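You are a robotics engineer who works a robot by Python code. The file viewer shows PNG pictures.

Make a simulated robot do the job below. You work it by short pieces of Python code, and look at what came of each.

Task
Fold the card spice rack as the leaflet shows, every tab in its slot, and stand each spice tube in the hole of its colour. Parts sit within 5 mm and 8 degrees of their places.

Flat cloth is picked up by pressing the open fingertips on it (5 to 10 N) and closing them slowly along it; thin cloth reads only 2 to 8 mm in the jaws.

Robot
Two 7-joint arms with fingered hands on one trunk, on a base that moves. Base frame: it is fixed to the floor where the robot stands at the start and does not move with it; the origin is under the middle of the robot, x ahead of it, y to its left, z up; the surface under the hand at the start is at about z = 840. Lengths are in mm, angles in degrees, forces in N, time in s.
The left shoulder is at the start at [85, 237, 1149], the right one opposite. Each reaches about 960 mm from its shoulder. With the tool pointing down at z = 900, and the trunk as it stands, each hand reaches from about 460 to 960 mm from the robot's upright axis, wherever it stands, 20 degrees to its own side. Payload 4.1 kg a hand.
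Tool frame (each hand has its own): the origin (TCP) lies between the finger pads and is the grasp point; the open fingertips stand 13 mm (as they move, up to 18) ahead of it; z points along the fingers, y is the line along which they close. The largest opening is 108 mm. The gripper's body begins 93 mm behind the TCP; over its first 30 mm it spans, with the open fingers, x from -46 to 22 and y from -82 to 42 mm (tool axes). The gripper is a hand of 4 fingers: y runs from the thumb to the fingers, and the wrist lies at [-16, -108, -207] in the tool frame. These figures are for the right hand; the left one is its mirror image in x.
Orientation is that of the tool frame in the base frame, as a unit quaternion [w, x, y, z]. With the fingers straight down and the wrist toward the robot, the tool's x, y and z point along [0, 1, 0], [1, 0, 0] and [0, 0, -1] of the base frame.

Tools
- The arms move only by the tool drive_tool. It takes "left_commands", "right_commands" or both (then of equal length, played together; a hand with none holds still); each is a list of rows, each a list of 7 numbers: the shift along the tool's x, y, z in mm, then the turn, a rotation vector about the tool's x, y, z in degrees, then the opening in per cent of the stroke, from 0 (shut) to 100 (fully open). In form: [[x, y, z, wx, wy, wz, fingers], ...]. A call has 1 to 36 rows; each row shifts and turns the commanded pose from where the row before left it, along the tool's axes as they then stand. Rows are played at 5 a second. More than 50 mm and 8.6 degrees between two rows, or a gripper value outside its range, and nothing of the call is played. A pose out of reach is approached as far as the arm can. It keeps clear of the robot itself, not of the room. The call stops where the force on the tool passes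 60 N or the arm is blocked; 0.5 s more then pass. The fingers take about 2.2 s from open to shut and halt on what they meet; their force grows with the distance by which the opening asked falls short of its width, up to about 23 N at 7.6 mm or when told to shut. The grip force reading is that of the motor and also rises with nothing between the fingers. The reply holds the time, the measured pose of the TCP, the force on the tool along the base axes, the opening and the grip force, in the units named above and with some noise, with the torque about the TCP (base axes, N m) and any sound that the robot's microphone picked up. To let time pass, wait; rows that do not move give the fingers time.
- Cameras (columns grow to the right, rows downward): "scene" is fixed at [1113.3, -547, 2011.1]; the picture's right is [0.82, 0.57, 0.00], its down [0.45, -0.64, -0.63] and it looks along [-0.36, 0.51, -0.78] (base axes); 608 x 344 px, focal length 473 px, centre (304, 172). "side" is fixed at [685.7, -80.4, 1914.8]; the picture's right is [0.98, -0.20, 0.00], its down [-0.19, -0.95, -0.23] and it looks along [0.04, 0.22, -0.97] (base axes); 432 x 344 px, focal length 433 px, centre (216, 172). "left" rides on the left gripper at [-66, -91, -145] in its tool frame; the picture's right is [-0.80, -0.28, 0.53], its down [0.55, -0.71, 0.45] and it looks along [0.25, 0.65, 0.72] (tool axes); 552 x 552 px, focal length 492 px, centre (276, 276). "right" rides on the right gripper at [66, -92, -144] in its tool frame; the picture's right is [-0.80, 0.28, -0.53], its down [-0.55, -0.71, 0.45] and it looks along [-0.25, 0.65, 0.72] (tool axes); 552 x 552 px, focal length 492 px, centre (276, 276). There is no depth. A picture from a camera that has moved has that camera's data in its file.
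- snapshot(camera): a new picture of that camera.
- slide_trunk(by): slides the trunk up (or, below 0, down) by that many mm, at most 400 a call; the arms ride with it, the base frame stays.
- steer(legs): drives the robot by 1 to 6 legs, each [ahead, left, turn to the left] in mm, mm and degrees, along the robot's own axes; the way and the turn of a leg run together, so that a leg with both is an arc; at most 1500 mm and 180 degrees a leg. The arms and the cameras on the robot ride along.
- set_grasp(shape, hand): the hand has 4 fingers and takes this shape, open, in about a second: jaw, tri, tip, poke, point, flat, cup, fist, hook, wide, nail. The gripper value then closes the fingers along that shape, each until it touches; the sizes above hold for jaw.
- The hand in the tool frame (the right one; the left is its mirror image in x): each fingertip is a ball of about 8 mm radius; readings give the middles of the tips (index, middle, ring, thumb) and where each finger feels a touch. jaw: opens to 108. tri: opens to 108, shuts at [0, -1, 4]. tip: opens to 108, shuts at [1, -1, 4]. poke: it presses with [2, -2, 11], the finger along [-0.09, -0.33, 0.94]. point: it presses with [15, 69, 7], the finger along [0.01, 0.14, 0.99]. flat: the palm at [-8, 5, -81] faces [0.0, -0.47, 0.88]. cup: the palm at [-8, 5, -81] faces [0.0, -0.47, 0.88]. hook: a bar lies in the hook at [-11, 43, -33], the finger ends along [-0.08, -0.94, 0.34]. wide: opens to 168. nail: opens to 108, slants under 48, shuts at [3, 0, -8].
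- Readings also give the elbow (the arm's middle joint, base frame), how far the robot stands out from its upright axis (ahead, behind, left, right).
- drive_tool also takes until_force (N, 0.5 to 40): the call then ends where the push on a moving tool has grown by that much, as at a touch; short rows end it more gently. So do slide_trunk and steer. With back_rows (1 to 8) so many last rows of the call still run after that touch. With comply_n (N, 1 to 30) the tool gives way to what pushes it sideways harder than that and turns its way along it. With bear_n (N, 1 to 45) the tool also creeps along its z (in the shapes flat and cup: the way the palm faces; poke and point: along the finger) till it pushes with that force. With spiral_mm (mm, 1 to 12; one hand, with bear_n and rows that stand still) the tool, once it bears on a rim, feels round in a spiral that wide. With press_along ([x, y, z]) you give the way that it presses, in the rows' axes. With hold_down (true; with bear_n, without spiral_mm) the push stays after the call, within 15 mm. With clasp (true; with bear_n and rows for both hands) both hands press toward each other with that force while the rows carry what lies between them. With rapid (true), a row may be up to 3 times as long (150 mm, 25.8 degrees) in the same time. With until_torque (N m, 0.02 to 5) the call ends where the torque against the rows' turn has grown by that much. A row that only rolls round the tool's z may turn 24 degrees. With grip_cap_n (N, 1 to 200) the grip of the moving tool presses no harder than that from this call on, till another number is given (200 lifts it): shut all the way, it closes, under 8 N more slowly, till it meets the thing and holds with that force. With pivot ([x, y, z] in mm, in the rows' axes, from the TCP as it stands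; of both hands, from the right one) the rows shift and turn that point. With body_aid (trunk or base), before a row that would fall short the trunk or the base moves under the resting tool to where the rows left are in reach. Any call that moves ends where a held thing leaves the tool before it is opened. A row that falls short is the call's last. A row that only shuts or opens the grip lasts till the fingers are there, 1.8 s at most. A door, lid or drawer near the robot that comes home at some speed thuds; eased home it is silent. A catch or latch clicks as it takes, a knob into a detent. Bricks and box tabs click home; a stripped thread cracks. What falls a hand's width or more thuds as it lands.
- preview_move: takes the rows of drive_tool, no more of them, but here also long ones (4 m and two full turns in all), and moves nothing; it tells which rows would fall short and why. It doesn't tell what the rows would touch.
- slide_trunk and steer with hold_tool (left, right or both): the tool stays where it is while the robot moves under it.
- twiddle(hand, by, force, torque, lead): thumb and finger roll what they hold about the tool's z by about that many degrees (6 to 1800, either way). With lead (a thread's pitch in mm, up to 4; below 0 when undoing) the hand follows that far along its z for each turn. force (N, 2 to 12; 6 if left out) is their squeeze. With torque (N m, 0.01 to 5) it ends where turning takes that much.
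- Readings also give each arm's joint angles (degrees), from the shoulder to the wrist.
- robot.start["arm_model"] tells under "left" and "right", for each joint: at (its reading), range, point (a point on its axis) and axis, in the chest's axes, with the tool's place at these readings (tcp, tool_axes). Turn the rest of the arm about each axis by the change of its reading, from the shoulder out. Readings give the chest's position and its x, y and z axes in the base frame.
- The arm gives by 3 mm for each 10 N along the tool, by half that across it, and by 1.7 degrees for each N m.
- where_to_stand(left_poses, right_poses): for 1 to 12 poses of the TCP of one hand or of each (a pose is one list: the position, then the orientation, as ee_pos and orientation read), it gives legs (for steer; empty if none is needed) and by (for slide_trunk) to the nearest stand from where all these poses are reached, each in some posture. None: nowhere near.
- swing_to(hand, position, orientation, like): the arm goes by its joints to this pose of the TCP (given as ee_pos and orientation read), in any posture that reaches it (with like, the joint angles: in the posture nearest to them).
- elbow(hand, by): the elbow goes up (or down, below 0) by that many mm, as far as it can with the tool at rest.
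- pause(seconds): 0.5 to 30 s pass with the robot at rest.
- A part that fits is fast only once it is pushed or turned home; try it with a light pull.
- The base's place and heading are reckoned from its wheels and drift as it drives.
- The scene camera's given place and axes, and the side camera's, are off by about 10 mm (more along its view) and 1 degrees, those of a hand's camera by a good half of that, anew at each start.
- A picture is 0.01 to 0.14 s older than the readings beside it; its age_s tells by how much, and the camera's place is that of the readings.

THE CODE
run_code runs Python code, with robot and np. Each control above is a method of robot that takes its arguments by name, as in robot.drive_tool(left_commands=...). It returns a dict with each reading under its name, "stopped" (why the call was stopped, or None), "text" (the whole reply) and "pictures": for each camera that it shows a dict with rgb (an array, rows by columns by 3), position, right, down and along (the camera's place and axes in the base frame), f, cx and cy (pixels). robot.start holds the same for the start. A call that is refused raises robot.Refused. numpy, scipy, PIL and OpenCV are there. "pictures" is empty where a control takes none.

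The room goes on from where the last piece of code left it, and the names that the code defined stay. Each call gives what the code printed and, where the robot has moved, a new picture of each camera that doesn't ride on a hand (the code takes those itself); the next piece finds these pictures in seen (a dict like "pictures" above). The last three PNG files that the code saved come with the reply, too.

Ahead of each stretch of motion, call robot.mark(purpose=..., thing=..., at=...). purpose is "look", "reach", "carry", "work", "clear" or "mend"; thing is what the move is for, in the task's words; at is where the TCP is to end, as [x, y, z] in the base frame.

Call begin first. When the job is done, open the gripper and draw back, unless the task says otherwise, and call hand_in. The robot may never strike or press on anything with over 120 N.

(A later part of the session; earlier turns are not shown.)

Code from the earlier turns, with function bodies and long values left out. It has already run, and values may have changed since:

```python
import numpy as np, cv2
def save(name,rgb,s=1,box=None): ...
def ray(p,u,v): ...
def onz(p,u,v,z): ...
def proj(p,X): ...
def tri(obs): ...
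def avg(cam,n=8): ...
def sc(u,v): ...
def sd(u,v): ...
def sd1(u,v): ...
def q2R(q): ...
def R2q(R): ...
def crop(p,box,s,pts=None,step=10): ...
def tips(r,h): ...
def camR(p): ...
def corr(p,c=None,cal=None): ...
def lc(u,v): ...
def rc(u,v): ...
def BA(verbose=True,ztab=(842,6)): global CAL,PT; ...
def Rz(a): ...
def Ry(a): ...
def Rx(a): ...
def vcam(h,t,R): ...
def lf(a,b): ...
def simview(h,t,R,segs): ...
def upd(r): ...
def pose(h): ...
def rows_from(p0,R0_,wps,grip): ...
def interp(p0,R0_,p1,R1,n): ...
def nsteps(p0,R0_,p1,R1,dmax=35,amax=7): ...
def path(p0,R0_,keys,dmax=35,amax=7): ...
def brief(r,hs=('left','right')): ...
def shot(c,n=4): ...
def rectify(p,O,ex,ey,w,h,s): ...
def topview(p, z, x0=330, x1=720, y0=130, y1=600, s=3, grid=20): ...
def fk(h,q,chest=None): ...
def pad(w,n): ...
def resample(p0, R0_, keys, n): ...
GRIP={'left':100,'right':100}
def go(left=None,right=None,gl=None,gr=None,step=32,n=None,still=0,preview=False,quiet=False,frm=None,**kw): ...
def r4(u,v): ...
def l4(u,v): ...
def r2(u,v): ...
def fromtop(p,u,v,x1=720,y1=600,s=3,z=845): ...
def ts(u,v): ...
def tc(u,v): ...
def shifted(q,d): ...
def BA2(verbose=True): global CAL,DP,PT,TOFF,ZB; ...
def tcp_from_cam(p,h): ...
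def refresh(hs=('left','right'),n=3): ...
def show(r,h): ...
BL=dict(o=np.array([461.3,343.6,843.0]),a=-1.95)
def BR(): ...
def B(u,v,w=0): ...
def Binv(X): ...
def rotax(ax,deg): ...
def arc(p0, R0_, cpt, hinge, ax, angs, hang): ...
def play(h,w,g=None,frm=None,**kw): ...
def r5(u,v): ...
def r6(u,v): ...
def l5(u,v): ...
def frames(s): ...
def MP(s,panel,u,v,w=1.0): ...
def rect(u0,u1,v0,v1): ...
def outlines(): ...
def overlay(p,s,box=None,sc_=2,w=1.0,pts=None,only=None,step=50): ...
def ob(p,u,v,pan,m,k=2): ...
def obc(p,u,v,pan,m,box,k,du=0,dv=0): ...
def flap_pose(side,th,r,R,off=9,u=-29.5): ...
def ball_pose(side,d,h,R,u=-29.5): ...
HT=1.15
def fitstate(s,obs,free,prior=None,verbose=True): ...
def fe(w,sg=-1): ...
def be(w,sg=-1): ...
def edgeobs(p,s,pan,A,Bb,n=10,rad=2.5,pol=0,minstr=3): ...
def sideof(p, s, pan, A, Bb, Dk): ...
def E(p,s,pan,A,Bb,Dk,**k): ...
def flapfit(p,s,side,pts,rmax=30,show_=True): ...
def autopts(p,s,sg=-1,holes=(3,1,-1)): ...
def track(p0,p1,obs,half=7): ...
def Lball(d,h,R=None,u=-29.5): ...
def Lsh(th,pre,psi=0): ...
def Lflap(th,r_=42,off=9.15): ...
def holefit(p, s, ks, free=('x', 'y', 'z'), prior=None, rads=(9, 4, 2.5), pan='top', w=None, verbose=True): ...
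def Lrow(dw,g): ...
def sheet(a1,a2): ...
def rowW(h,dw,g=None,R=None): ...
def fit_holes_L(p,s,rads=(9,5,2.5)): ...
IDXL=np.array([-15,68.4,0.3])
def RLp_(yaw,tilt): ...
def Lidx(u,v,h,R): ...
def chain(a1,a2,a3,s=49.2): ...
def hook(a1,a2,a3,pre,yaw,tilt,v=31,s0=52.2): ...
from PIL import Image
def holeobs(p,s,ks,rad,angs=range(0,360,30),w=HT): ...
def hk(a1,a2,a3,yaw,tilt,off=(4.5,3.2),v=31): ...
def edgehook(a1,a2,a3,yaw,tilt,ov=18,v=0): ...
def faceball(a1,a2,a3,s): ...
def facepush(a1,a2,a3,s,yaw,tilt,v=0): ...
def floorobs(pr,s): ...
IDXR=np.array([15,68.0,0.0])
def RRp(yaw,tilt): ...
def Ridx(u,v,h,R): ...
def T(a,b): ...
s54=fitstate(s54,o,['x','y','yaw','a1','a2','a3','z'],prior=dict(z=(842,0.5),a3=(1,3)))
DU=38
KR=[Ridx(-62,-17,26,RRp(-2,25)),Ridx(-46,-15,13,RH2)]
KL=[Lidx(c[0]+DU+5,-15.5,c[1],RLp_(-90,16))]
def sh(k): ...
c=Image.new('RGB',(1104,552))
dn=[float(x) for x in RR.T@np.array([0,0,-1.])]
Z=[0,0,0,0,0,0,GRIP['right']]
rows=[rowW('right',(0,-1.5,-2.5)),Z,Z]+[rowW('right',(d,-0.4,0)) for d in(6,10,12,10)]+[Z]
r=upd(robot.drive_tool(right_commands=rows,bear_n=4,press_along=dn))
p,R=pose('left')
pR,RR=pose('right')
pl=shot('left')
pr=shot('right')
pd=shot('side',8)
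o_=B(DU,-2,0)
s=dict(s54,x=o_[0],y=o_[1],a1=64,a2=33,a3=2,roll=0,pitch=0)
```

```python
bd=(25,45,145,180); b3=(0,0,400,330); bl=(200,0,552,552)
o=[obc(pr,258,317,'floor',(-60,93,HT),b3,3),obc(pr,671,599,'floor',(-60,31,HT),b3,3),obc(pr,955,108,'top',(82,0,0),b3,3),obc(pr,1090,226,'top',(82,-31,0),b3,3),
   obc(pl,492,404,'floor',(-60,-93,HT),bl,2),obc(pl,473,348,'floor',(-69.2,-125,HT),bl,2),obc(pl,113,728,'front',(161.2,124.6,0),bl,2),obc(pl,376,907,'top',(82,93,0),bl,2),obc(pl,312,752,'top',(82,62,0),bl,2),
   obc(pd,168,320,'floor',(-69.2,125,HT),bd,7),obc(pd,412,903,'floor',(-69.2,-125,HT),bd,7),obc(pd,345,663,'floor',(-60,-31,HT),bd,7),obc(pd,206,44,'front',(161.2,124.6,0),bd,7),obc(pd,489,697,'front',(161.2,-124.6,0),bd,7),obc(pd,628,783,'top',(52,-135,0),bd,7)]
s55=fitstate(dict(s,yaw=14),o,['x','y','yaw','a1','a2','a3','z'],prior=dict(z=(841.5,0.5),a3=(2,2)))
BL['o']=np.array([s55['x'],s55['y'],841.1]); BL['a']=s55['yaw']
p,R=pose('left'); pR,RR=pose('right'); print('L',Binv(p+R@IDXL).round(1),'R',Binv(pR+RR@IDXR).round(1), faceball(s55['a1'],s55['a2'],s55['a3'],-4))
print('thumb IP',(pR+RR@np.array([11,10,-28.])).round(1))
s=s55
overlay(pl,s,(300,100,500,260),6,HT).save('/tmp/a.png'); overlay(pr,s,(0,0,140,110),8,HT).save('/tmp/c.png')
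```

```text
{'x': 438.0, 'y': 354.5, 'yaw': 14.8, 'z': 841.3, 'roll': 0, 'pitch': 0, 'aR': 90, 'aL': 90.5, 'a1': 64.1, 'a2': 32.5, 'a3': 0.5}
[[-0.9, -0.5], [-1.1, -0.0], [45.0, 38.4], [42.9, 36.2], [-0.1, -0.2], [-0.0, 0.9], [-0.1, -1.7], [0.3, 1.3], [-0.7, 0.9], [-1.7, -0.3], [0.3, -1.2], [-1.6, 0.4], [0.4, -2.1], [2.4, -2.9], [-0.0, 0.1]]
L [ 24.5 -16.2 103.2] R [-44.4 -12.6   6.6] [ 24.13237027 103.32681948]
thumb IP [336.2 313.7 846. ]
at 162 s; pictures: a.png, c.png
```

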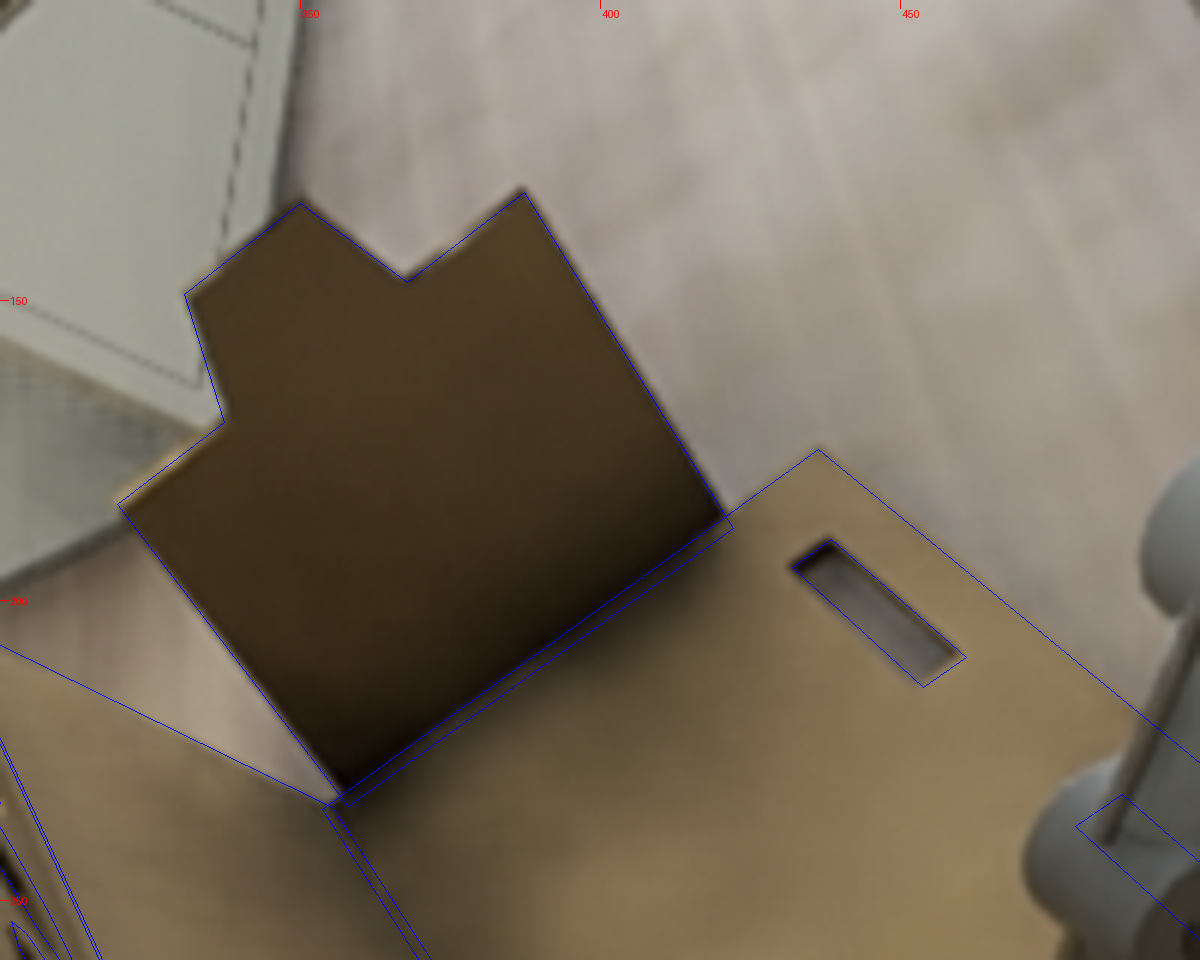

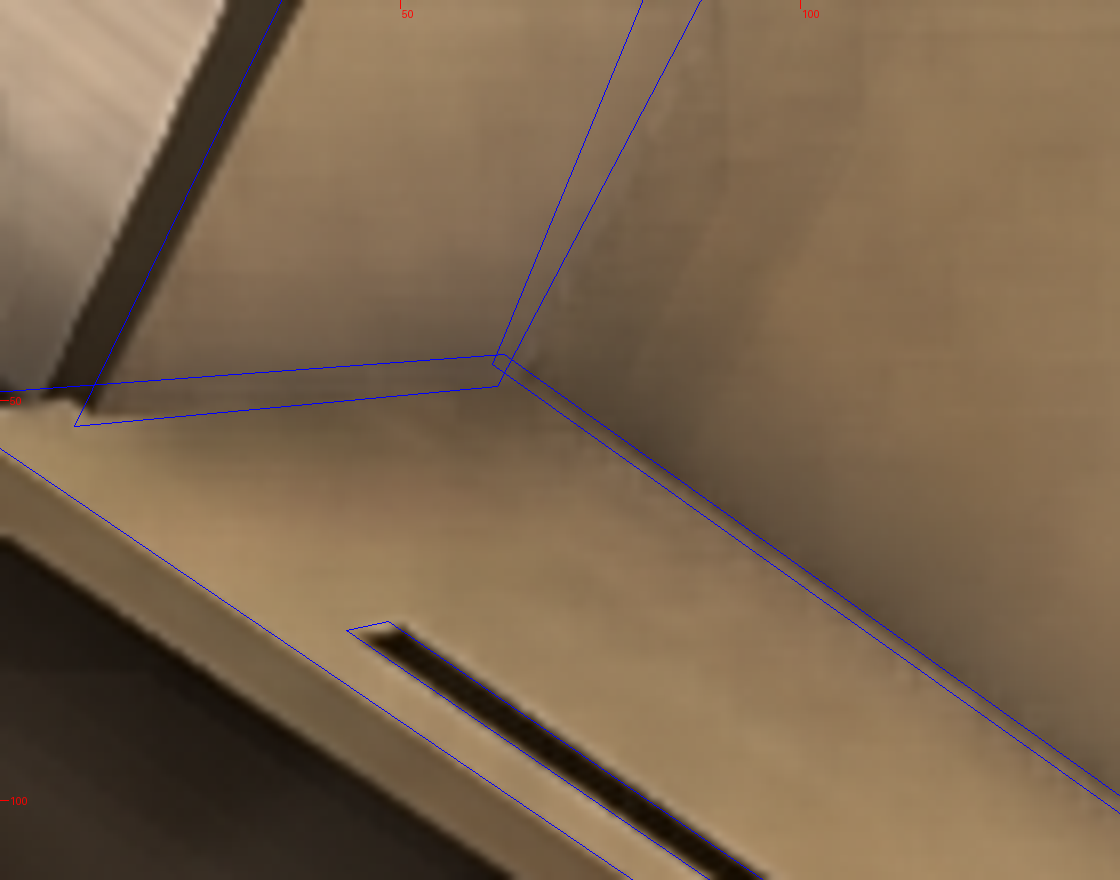

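```python
pR,RR=pose('right'); dn=[float(x) for x in RR.T@np.array([0,0,-1.])]
robot.mark(purpose='work',thing='floor of the card spice rack (hold it down)',at=[float(x) for x in pR.round(0)])
r=upd(robot.drive_tool(right_commands=[rowW('right',(-0.8,0,-1.5)),Z,Z,Z],bear_n=14,press_along=dn,hold_down=True)); show(r,'right')
refresh(['left']); p,R=pose('left')
W=[facepush(a1,a2,0,s_,-90,t,-15) for a1,a2,s_,t in[(76,36,-5,16),(87,41,-6,17),(90.5,47,-7,18),(90.5,53.5,-7.5,18)]]
for q,Q in W: print(Binv(q+Q@IDXL).round(1))
w,L_=resample(p,R,W,7); print(L_)
robot.mark(purpose='work',thing='back wall and top of the card spice rack',at=[float(x) for x in W[-1][0].round(0)])
r=play('left',w+[w[-1]]*2); show(r,'right')
refresh(); p,R=pose('left'); pR,RR=pose('right'); print('L',Binv(p+R@IDXL).round(1),'R',Binv(pR+RR@IDXR).round(1))
pl=shot('left'); pr=shot('right'); ps=shot('scene',8); pd=shot('side',8)
s=dict(s55,a1=90,a2=53.5,a3=0)
overlay(pl,s,(200,0,552,552),2,-HT).save('/tmp/a.png'); overlay(pd,s,(25,45,145,180),7,-HT).save('/tmp/b.png'); overlay(pr,s,(0,0,552,330),2,HT).save('/tmp/c.png')
```

```text
right stopped None {'ee_pos': [340.6, 304.6, 812.6], 'orientation': [0.153, 0.613, 0.752, 0.19], 'ft_force': [-2.2, -0.5, 10.3], 'mean force': [-1.81, -0.52, 8.37], 'still pressing with': 14, 'wrist_torque': [0.32, -0.66, -0.01], 'width': 0.1, 'grip_force': 0.1, 'fingertips': [[14.5, 71.4, -0.8], [-11.6, -7.4, -60.9], [-27.0, -11.0, -68.3], [10.7, 33.8, -28.8]], 'touch': [[15.2, 69.0, 3.1], None, None, None]}
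[ -0.7 -15.  104.4]
[-24.3 -15.   99.4]
[-34.2 -15.   93.7]
[-38.3 -15.   89.3]
71.14252923158647
left stopped None {'ee_pos': [404.6, 396.0, 911.8], 'orientation': [0.155, 0.979, 0.131, 0.022], 'ft_force': [1.2, 0.6, 1.3], 'mean force': [1.28, 0.69, 1.57], 'wrist_torque': [-0.09, 0.02, 0.02], 'width': 103.6, 'grip_force': 0.1, 'fingertips': [[-14.7, 67.4, -1.0], [10.6, -7.4, -61.1], [27.5, -10.1, -67.9], [-10.6, 33.9, -29.8]], 'touch': [[-18.7, 68.7, 3.8], None, None, None]}
right stopped None {'ee_pos': [343.1, 304.6, 813.7], 'orientation': [0.156, 0.613, 0.75, 0.194], 'ft_force': [3.3, 1.1, 16.3], 'mean force': [0.21, -0.37, 15.44], 'still pressing with': 14, 'wrist_torque': [0.38, -0.8, 0.01], 'width': 0.1, 'grip_force': 0.1, 'fingertips': [[14.7, 68.3, -0.3], [-11.6, -7.4, -60.9], [-27.0, -11.0, -68.3], [10.7, 33.8, -28.8]], 'touch': [[14.7, 66.7, 3.7], None, None, None]}
L [-37.  -16.4  89.2] R [-44.2 -13.4   6. ]
at 166 s; pictures: scene, side, a.png, b.png, c.png
```

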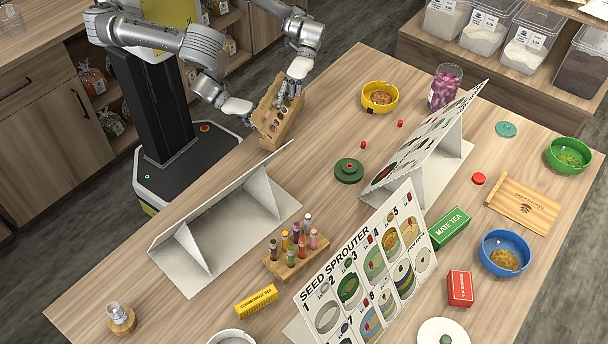

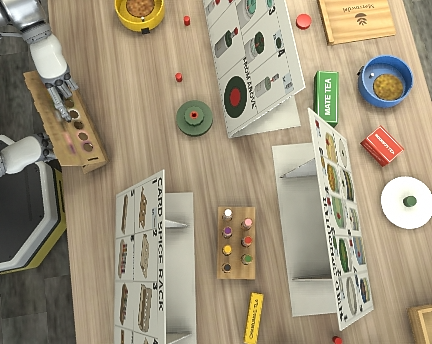

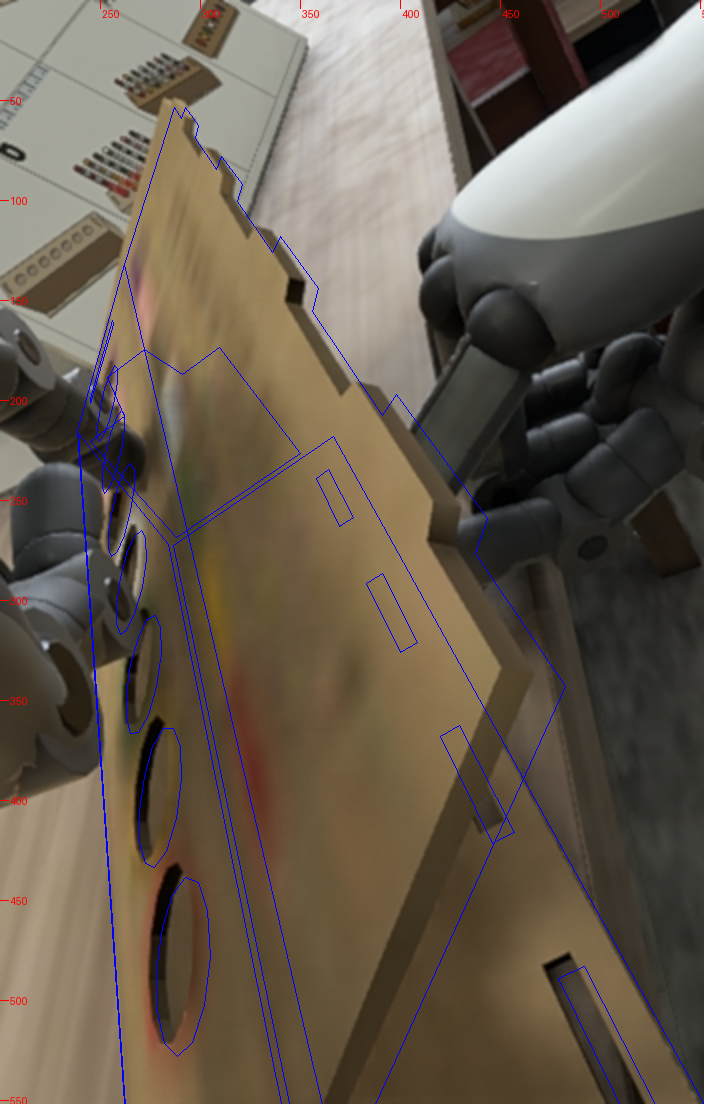

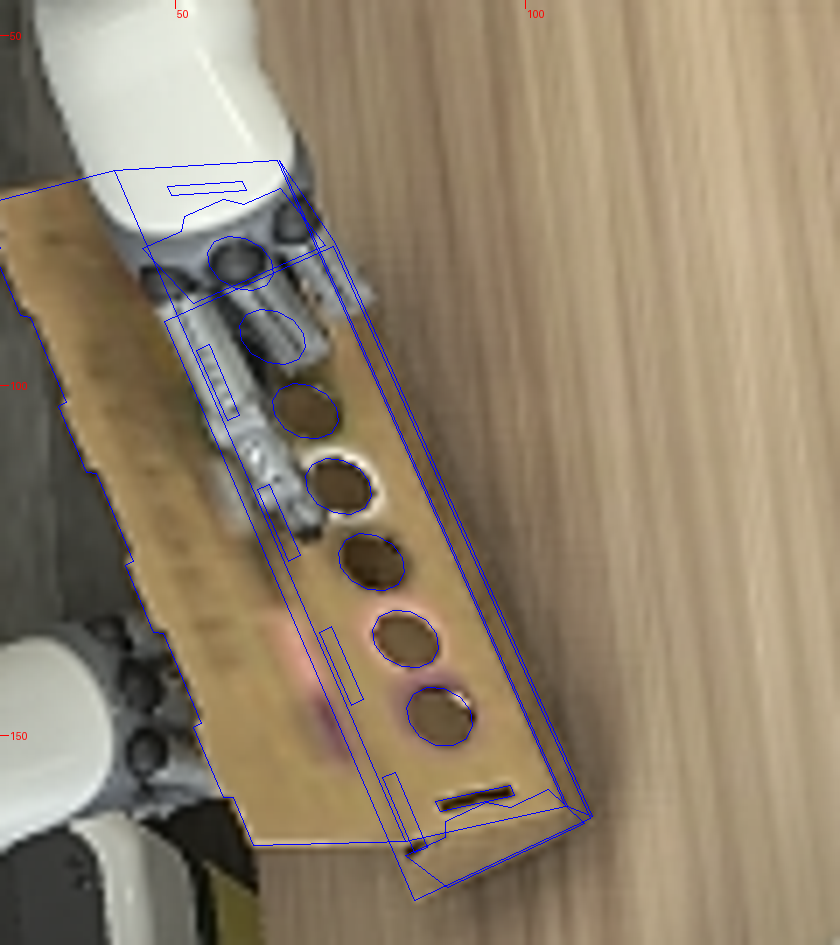

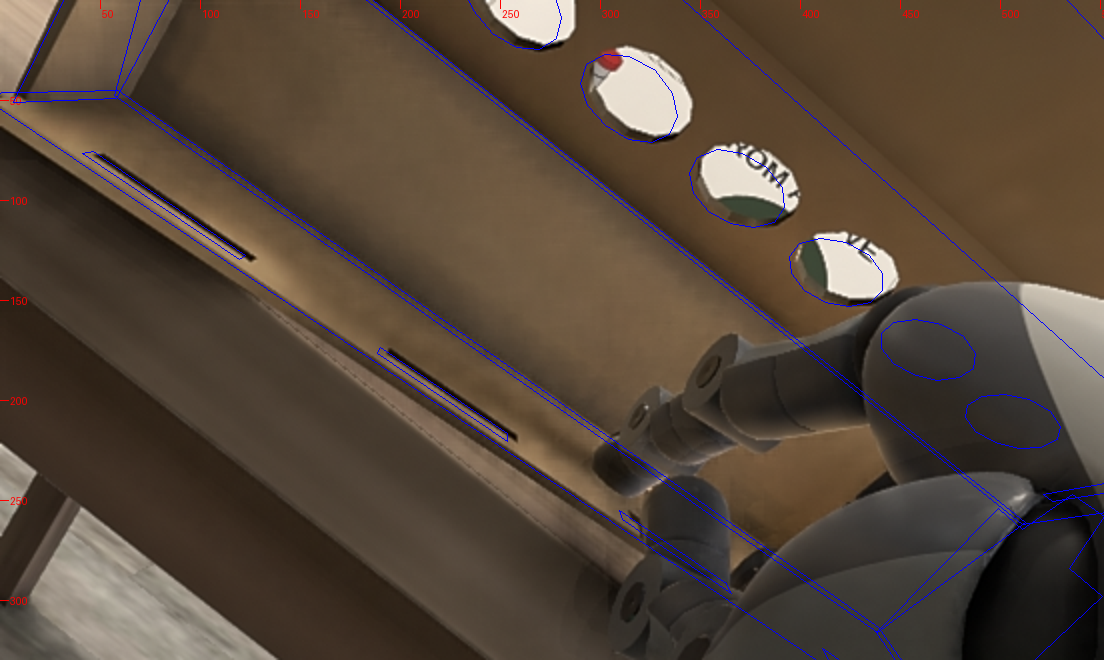

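```python
W=[facepush(90.3,a2,0,-8,-90,18,-15.5) for a2 in(56,59,62,65,68,70.5,73)]
for q,Q in W: print(Binv(q+Q@IDXL).round(1))
robot.mark(purpose='work',thing='top of the card spice rack, end tabs into its slots',at=[float(x) for x in W[-1][0].round(0)])
r=play('left',W+[W[-1]]*2,until_force=3.5); show(r,'right')
refresh(); p,R=pose('left'); pR,RR=pose('right'); print('L',Binv(p+R@IDXL).round(1),'R',Binv(pR+RR@IDXR).round(1))
pl=shot('left'); pr=shot('right'); ps=shot('scene',8); pd=shot('side',8)
c_=Binv(p+R@IDXL); th=np.degrees(np.arctan2(c_[2]-52,-c_[0])-np.arcsin(7.95/np.hypot(c_[2]-52,c_[0]))); print('theta',th)
s=dict(s55,a1=90,a2=90-th,a3=0)
crop(pd,(55,135,125,180),14).save('/tmp/a.png'); overlay(pl,s,(200,0,552,552),2,-HT).save('/tmp/b.png'); crop(ps,(235,105,305,160),14).save('/tmp/c.png')
```

```text
[-39.1 -15.5  87.5]
[-40.9 -15.5  85.4]
[-42.6 -15.5  83.2]
[-44.2 -15.5  81. ]
[-45.6 -15.5  78.6]
[-46.8 -15.5  76.6]
[-47.8 -15.5  74.6]
left stopped None {'ee_pos': [394.7, 396.5, 897.6], 'orientation': [0.158, 0.979, 0.129, 0.02], 'ft_force': [2.0, 0.1, 1.8], 'mean force': [1.67, 0.45, 1.82], 'wrist_torque': [-0.12, 0.03, 0.11], 'width': 0.1, 'grip_force': 0.1, 'fingertips': [[-15.4, 68.3, 0.3], [10.6, -7.4, -61.1], [27.5, -10.1, -67.9], [-10.6, 33.9, -29.8]], 'touch': [[-16.8, 65.6, 5.7], None, None, None]}
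right stopped None {'ee_pos': [344.0, 303.6, 815.7], 'orientation': [0.154, 0.613, 0.751, 0.192], 'ft_force': [4.7, 0.3, 14.2], 'mean force': [3.74, 0.45, 14.38], 'still pressing with': 14, 'wrist_torque': [0.35, -0.71, -0.08], 'width': 103.6, 'grip_force': 0.1, 'fingertips': [[13.9, 66.8, -0.4], [-11.6, -7.4, -60.9], [-27.0, -11.0, -68.3], [10.7, 33.8, -28.8]], 'touch': [[14.7, 64.7, 4.1], None, None, None]}
L [-46.2 -14.7  76. ] R [-43.1 -11.5   6.9]
theta 18.695520914953022
at 168 s; pictures: scene, side, a.png, b.png, c.png
```

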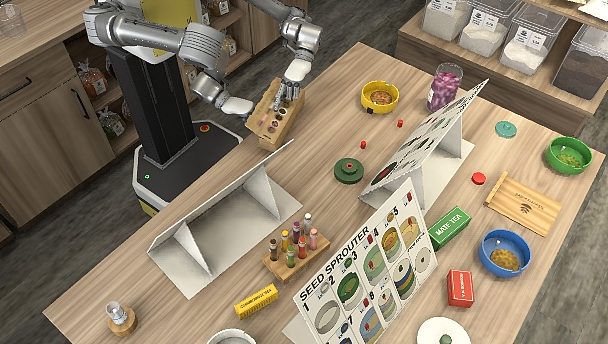

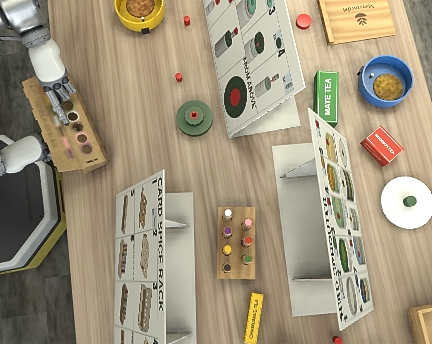

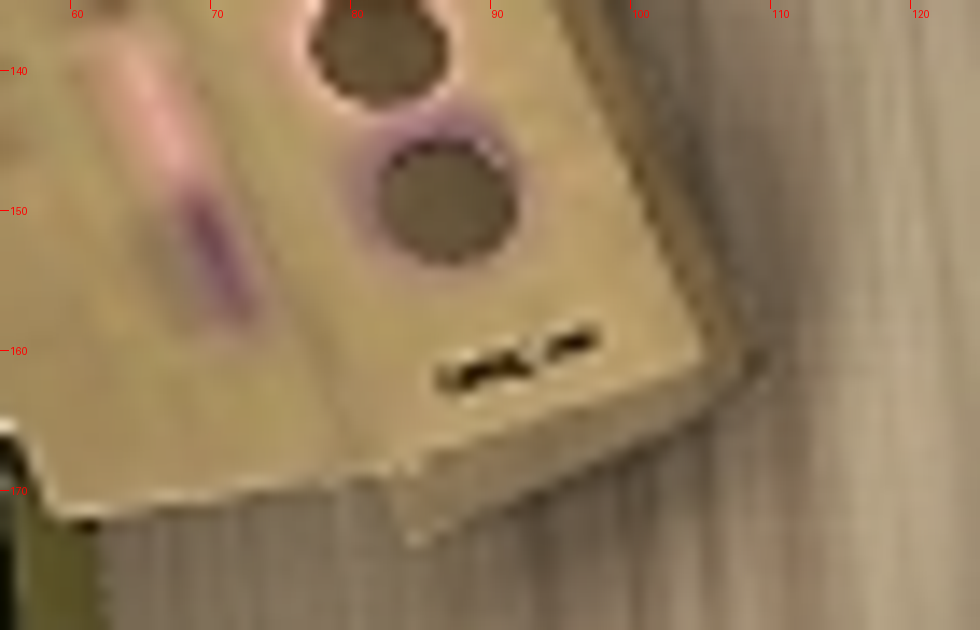

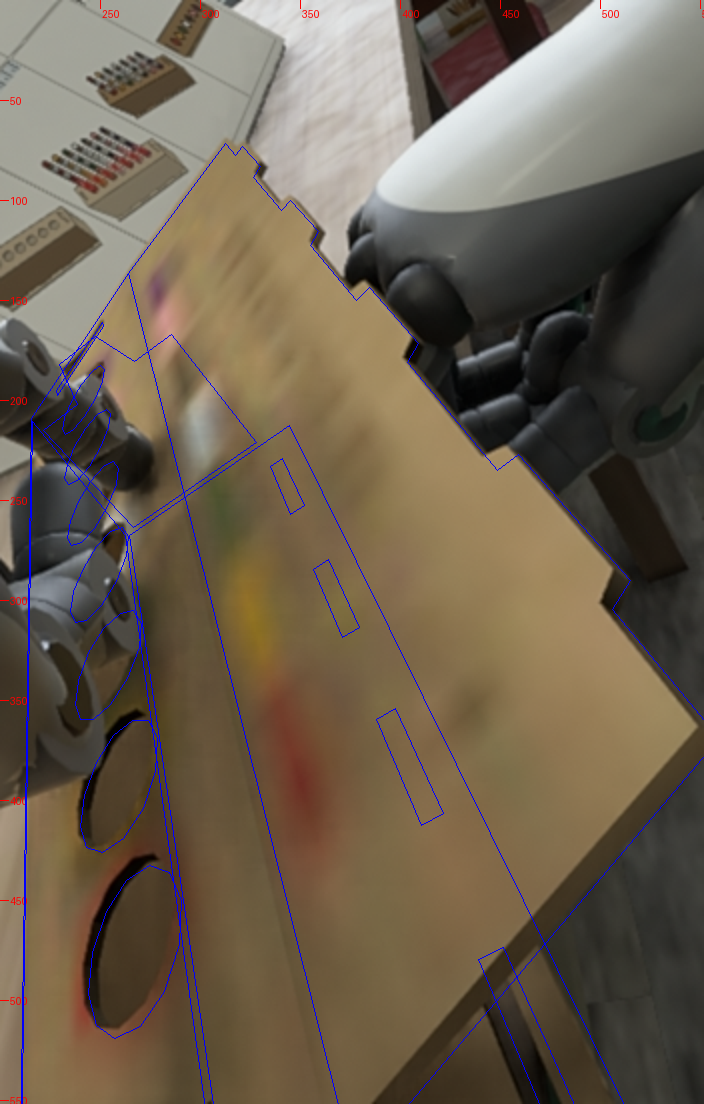

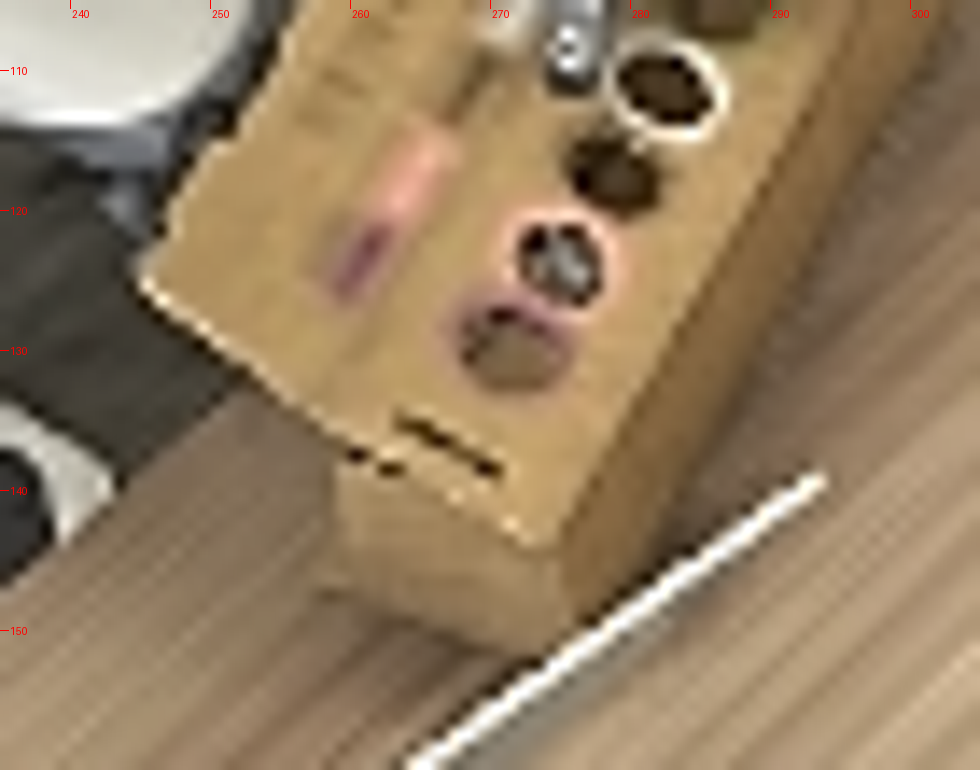

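```python
pR,RR=pose('right'); c=Binv(pR+RR@IDXR); print(c.round(1))
RW=RRp(-6,24)
K=[Ridx(c[0],c[1],c[2]+7.5,RR),Ridx(c[0]-2.5,c[1],c[2]+11,RR),Ridx(c[0]-14,c[1],c[2]+14,RR),Ridx(-90,-16,c[2]+20,RRp(-3,26)),Ridx(-127,-20,42,RW)]
w=K[:3]+resample(*K[2],K[3:],3)[0]; w=w+[w[-1]]*2
rr=rows_from(pR,RR,w,GRIP['right']); ll=[rowW('left',(0.7,0,-0.4))]+[[0,0,0,0,0,0,100]]*(len(rr)-1)
print(robot.preview_move(left_commands=ll,right_commands=rr)['text'])
robot.mark(purpose='clear',thing='floor of the card spice rack',at=[float(x) for x in (K[-1][0]-[0,0,5]).round(0)])
r=upd(robot.drive_tool(left_commands=ll,right_commands=rr)); show(r,'left'); show(r,'right'); print(r['right_joint angles'])
refresh(); p,R=pose('left'); pR,RR=pose('right'); print('L',Binv(p+R@IDXL).round(1),'R',Binv(pR+RR@IDXR).round(1))
pl=shot('left'); pr=shot('right'); ps=shot('scene',8); pd=shot('side',8)
overlay(pr,s,(0,0,552,330),2,HT).save('/tmp/a.png'); overlay(pd,s,(15,55,135,180),7,-HT).save('/tmp/b.png')
```

```text
[-43.1 -11.5   6.9]
every row is in reach
left fingertips at the last pose, as now bent (base frame): [[396.0, 329.0, 916.0], [398.0, 423.0, 950.0], [413.0, 431.0, 956.0], [390.0, 370.0, 933.0]]
right fingertips at the last pose, as now bent (base frame): [[318.0, 300.0, 877.0], [230.0, 260.0, 905.0], [227.0, 244.0, 911.0], [277.0, 290.0, 891.0]]
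left stopped None {'ee_pos': [394.6, 397.1, 895.3], 'orientation': [0.158, 0.979, 0.127, 0.02], 'ft_force': [-0.7, 0.9, 2.9], 'mean force': [-0.06, -0.17, 2.32], 'wrist_torque': [-0.16, -0.01, 0.03], 'width': 103.6, 'grip_force': 0.0, 'fingertips': [[-15.1, 66.4, -0.3], [10.6, -7.4, -61.1], [27.5, -10.1, -67.9], [-10.6, 33.9, -29.8]], 'touch': [[-16.8, 65.6, 5.2], None, None, None]}
right stopped None {'ee_pos': [259.3, 273.9, 850.4], 'orientation': [0.131, 0.637, 0.746, 0.145], 'ft_force': [-0.3, 0.3, -0.2], 'mean force': [-0.1, -0.43, -0.03], 'wrist_torque': [0.03, 0.0, 0.02], 'width': 0.2, 'grip_force': 0.0, 'fingertips': [[13.9, 66.8, -0.4], [-11.6, -7.4, -60.9], [-27.0, -11.0, -68.3], [10.7, 33.8, -28.8]]}
[110.2, 15.0, -122.3, 144.2, -151.3, 100.9, -22.6]
L [-47.  -15.7  76. ] R [-128.8  -22.9   36. ]
at 171 s; pictures: scene, side, a.png, b.png
```

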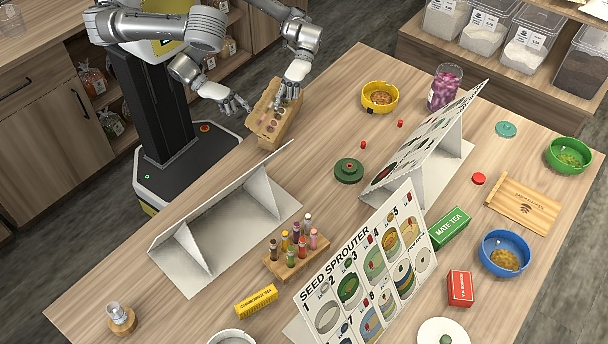

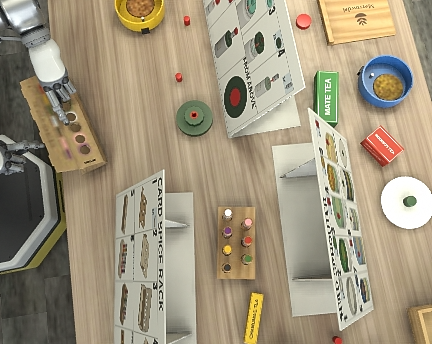

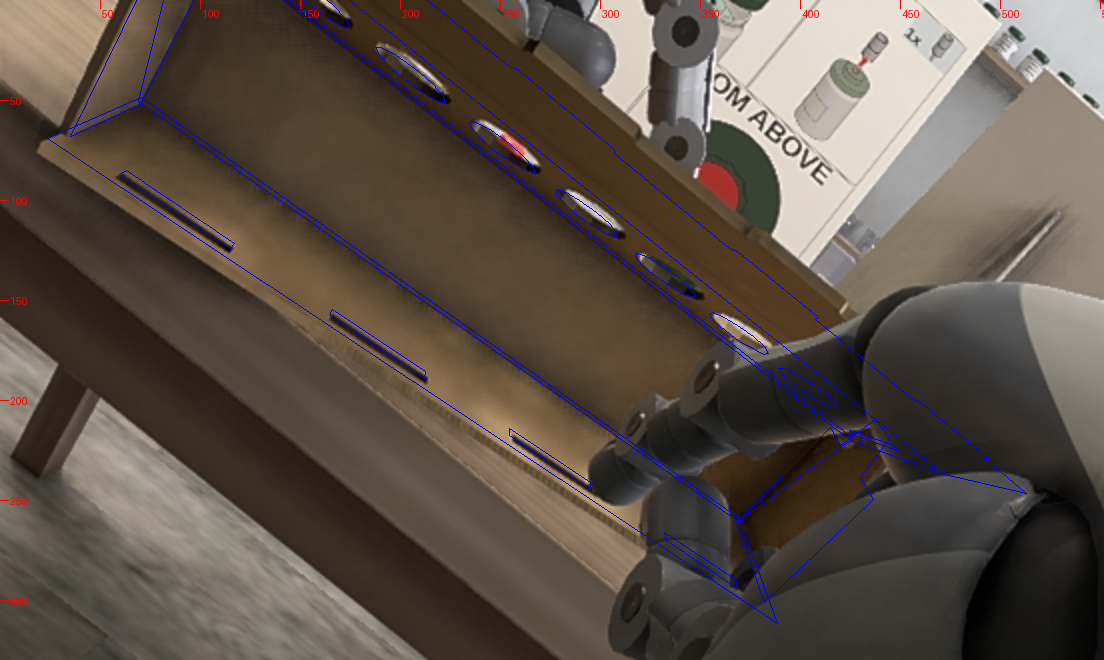

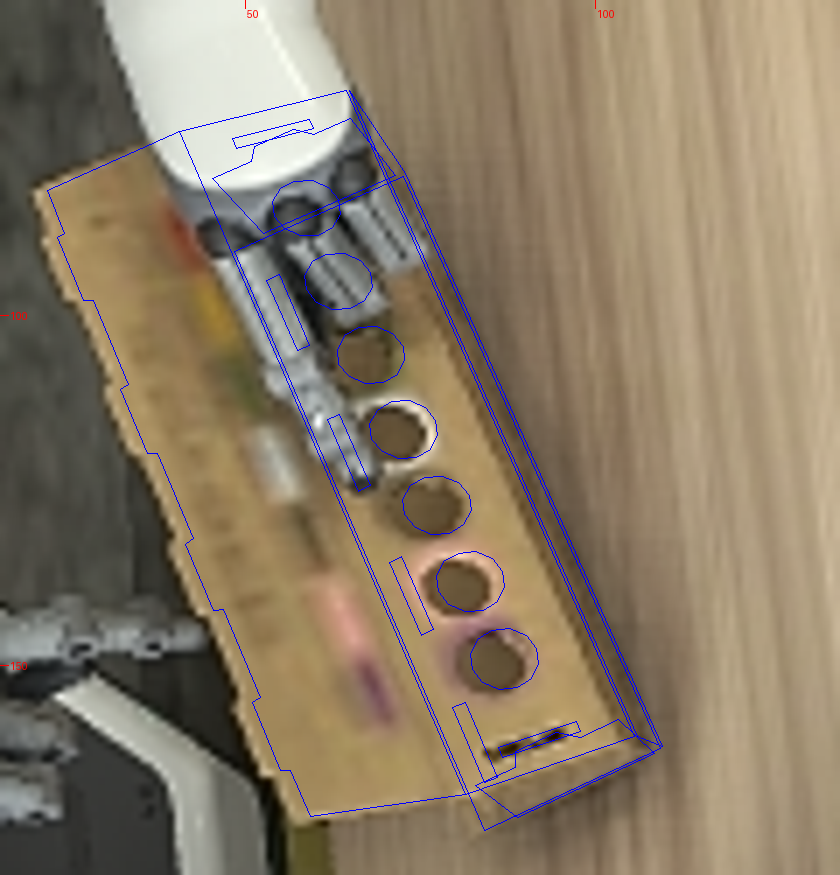

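```python
bd=(15,55,135,180); b2=(0,0,552,330)
o=[obc(pr,177,215,'floor',(-60,93,HT),b2,2),obc(pr,380,351,'floor',(-60,31,HT),b2,2),obc(pr,552,464,'floor',(-60,-31,HT),b2,2),obc(pr,38,144,'floor',(-69.2,125,HT),b2,2),
   obc(pr,414,72,'top',(82,62,0),b2,2),obc(pr,506,146,'top',(82,31,0),b2,2),obc(pr,592,212,'top',(82,0,0),b2,2),obc(pr,671,275,'top',(82,-31,0),b2,2),obc(pr,742,333,'top',(82,-62,0),b2,2),
   obc(pd,396,432,'top',(82,0,-HT),bd,7),obc(pd,463,587,'top',(82,-62,-HT),bd,7),obc(pd,496,663,'top',(82,-93,-HT),bd,7),obc(pd,33,190,'front',(161.2,124.6,0),bd,7),obc(pd,299,823,'front',(161.2,-124.6,0),bd,7),
   obc(pr,640,130,'front',(164.2,18,-HT),b2,2),obc(pr,762,232,'front',(164.2,-18,-HT),b2,2)][:14]
s56=fitstate(dict(s,a2=69),o,['x','y','yaw','a1','a2','a3','z','pitch'],prior=dict(z=(841.3,0.5),a3=(0,2),pitch=(0,1.5),a1=(90,2)))
BL['o']=np.array([s56['x'],s56['y'],841.1]); BL['a']=s56['yaw']
p,R=pose('left'); c_=Binv(p+R@IDXL); print('L',c_.round(1),faceball(s56['a1'],s56['a2'],0,-10))
overlay(pr,s56,(0,0,552,330),2,HT).save('/tmp/a.png')
```

```text
{'x': 434.3, 'y': 353.5, 'yaw': 15.1, 'z': 841.2, 'roll': 0, 'pitch': 0.0, 'aR': 90, 'aL': 90.5, 'a1': 90.1, 'a2': 69.8, 'a3': -0.6}
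[[-1.0, 0.1], [-1.0, -0.4], [0.2, 1.0], [1.7, -0.3], [0.1, 0.2], [0.1, -0.5], [-0.3, 0.1], [-0.1, -0.1], [1.3, 0.1], [-0.6, 0.5], [-0.4, -0.4], [-0.0, -0.1], [0.5, 1.3], [0.8, -0.9]]
L [-43.2 -15.4  76. ] [-44.28866963  76.66171716]
at 171 s; pictures: a.png
```

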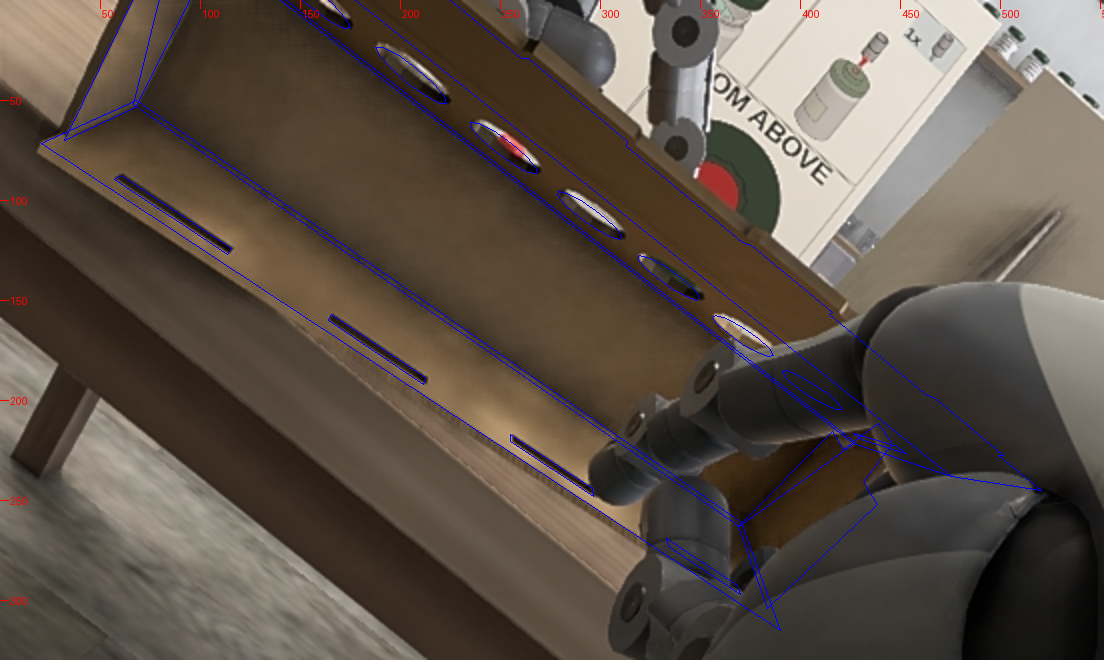

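```python
d0=c_[[0,2]]-faceball(90,69.8,0,-11.3); print(d0)
W=[]
for a2,s_ in[(73,-11.7),(76,-12),(79,-12.4),(82,-12.7),(85,-13.1),(87.5,-13.4),(89.5,-13.6),(91,-13.7),(92.5,-13.7)]:
    c=faceball(90,a2,0,s_)+d0; W.append(Lidx(c[0],-15.4,c[1],R))
robot.mark(purpose='work',thing='top of the card spice rack, end tabs into its slots',at=[float(x) for x in W[-1][0].round(0)])
r=play('left',W+[W[-1]]*2,until_force=3.5)
print(r['text'][:300])
refresh(); p,R=pose('left'); print('L',Binv(p+R@IDXL).round(1))
pl=shot('left'); pr=shot('right'); ps=shot('scene',8); pd=shot('side',8)
c_=Binv(p+R@IDXL); th=np.degrees(np.arctan2(c_[2]-52,-c_[0])-np.arcsin(7.3/np.hypot(c_[2]-52,c_[0]))); print('theta',th)
s=dict(s56,a1=90,a2=90-th,a3=0)
overlay(pr,s,(0,0,552,330),2,HT).save('/tmp/a.png'); overlay(pd,s,(15,55,135,180),7,-HT).save('/tmp/b.png'); crop(ps,(225,65,325,160),10).save('/tmp/c.png')
```

```text
[-0.26058025 -0.29068906]
left stopped None {'ee_pos': [390.5, 395.2, 878.6], 'orientation': [0.159, 0.979, 0.127, 0.021], 'ft_force': [1.0, 0.4, 4.3], 'mean force': [0.3, 0.68, 4.14], 'wrist_torque': [-0.28, -0.02, 0.08], 'width': 103.6, 'grip_force': 0.1, 'fingertips': [[-14.7, 68.9, -1.9], [10.6, -7.4, -61.1], [27.5, -10.1, -67.9], [-10.6, 33.9, -29.8]], 'touch': [[-14.1, 66.8, 4.3], None, None, None]}
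time_s: 173.3
left_ee_pos: [390.5, 395.2, 878.6]
left_orientation: [0.159, 0.979, 0.127, 0.021]
left_ft_force: [1.0, 0.4, 4.3]
left_mean force: [0.3, 0.68, 4.14]
left_wrist_torque: [-0.28, -0.02, 0.08]
left_width: 103.6
left_grip_force: 0.1
left_shape: point
left_fingertips: [[-14.7, 68.9, -1.9], [1
L [-45.8 -15.2  56.8]
theta -3.197628556283853
at 173 s; pictures: scene, side, a.png, b.png, c.png
```

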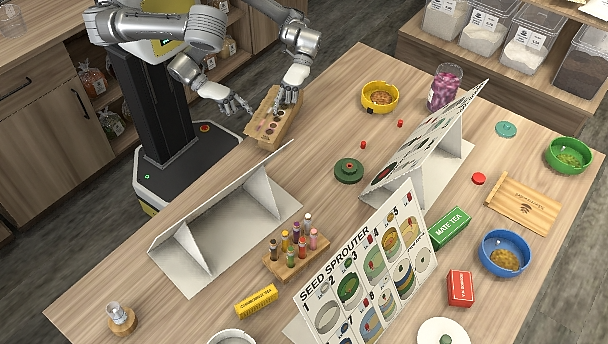

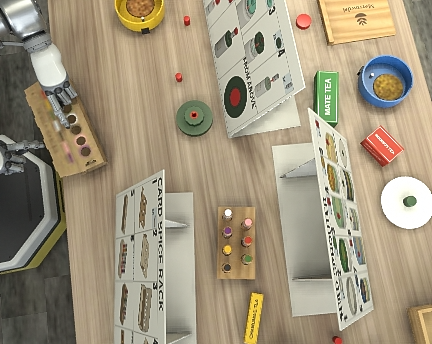

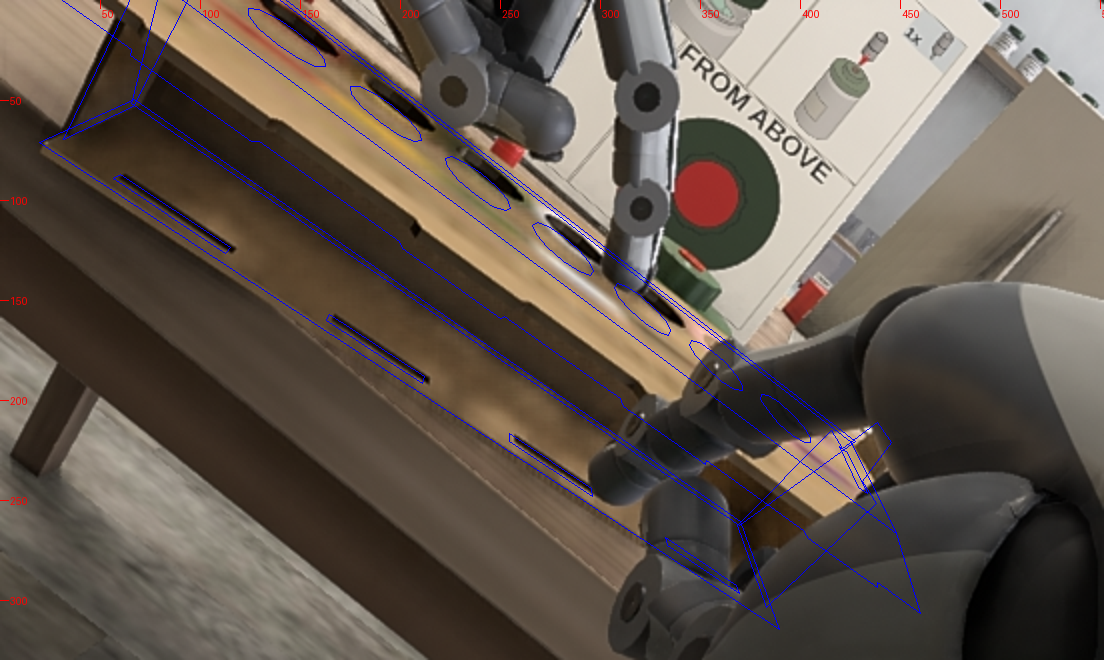

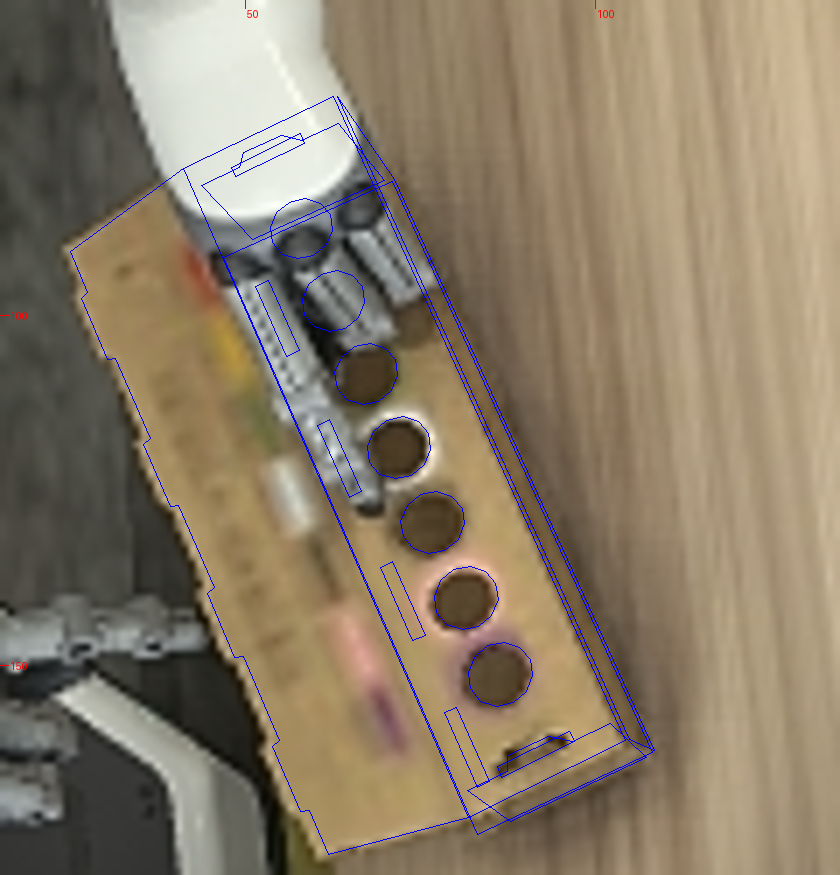

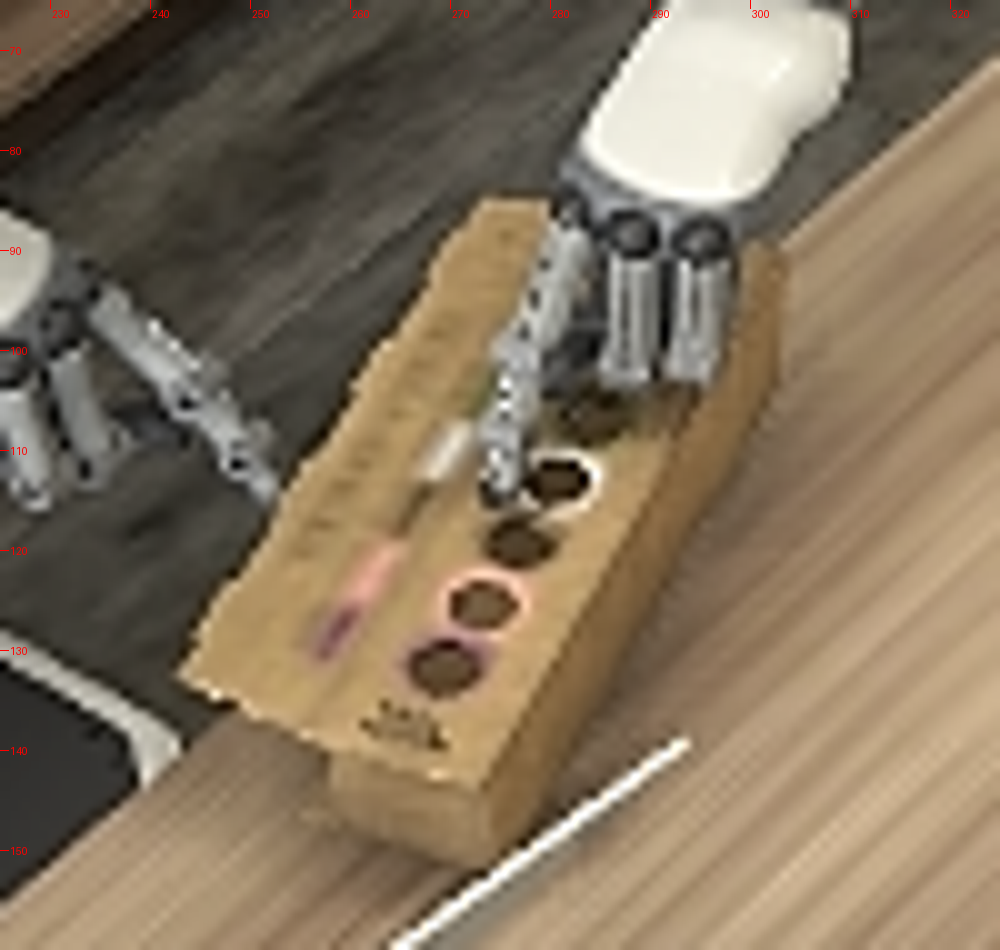

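```python
print(r['text']); print(r.keys())
s=dict(s56,a1=90,a2=90,a3=-1)
overlay(pr,s,(0,0,280,180),5,-HT).save('/tmp/a.png'); overlay(pl,s,(200,0,552,552),2,-HT).save('/tmp/b.png'); overlay(pr,s,(350,170,470,280),9,-HT).save('/tmp/c.png')
```

```text
time_s: 173.3
left_ee_pos: [390.5, 395.2, 878.6]
left_orientation: [0.159, 0.979, 0.127, 0.021]
left_ft_force: [1.0, 0.4, 4.3]
left_mean force: [0.3, 0.68, 4.14]
left_wrist_torque: [-0.28, -0.02, 0.08]
left_width: 103.6
left_grip_force: 0.1
left_shape: point
left_fingertips: [[-14.7, 68.9, -1.9], [10.6, -7.4, -61.1], [27.5, -10.1, -67.9], [-10.6, 33.9, -29.8]]
left_touch: [[-14.1, 66.8, 4.3], -, -, -]
left_joint angles: [33.4, 37.1, -28.6, 122.3, 71.7, -66.9, -13.8]
left_elbow: [133.4, 776.3, 900.7]
right_ee_pos: [259.3, 273.7, 850.4]
right_orientation: [0.131, 0.637, 0.746, 0.145]
right_ft_force: [0.6, -0.6, -0.5]
right_mean force: [-0.11, 0.1, -0.04]
right_wrist_torque: [-0.02, -0.01, 0.0]
right_width: 0.2
right_grip_force: 0.1
right_shape: point
right_fingertips: [[13.9, 66.8, -0.4], [-11.6, -7.4, -60.9], [-27.0, -11.0, -68.3], [10.7, 33.8, -28.8]]
right_joint angles: [110.2, 15.0, -122.3, 144.2, -151.2, 100.9, -22.6]
right_elbow: [282.1, 184.9, 1262.3]
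left joints allow a turn about the tool's z of: [190.0, -100.0]
trunk travel left (down, up): [-645.0, 295.0]
robot x, y, heading: [-170.5, 340.5, 0.4]
stands out: [609.0, 289.0, 517.0, 308.0]
chest position: [-166.6, 341.6, 1138.3]
chest axes: [[1.0, 0.0027, -0.0035], [-0.0027, 1.0, -0.0011], [0.0035, 0.0011, 1.0]]
dict_keys(['stopped', 'text', 'time_s', 'left_ee_pos', 'left_orientation', 'left_ft_force', 'left_mean force', 'left_wrist_torque', 'left_width', 'left_grip_force', 'left_shape', 'left_fingertips', 'left_touch', 'left_joint angles', 'left_elbow', 'right_ee_pos', 'right_orientation', 'right_ft_force', 'right_mean force', 'right_wrist_torque', 'right_width', 'right_grip_force', 'right_shape', 'right_fingertips', 'right_joint angles', 'right_elbow', "left joints allow a turn about the tool's z of", 'trunk travel left (down, up)', 'robot x, y, heading', 'stands out', 'chest position', 'chest axes', 'pictures'])
at 173 s; pictures: a.png, b.png, c.png
```

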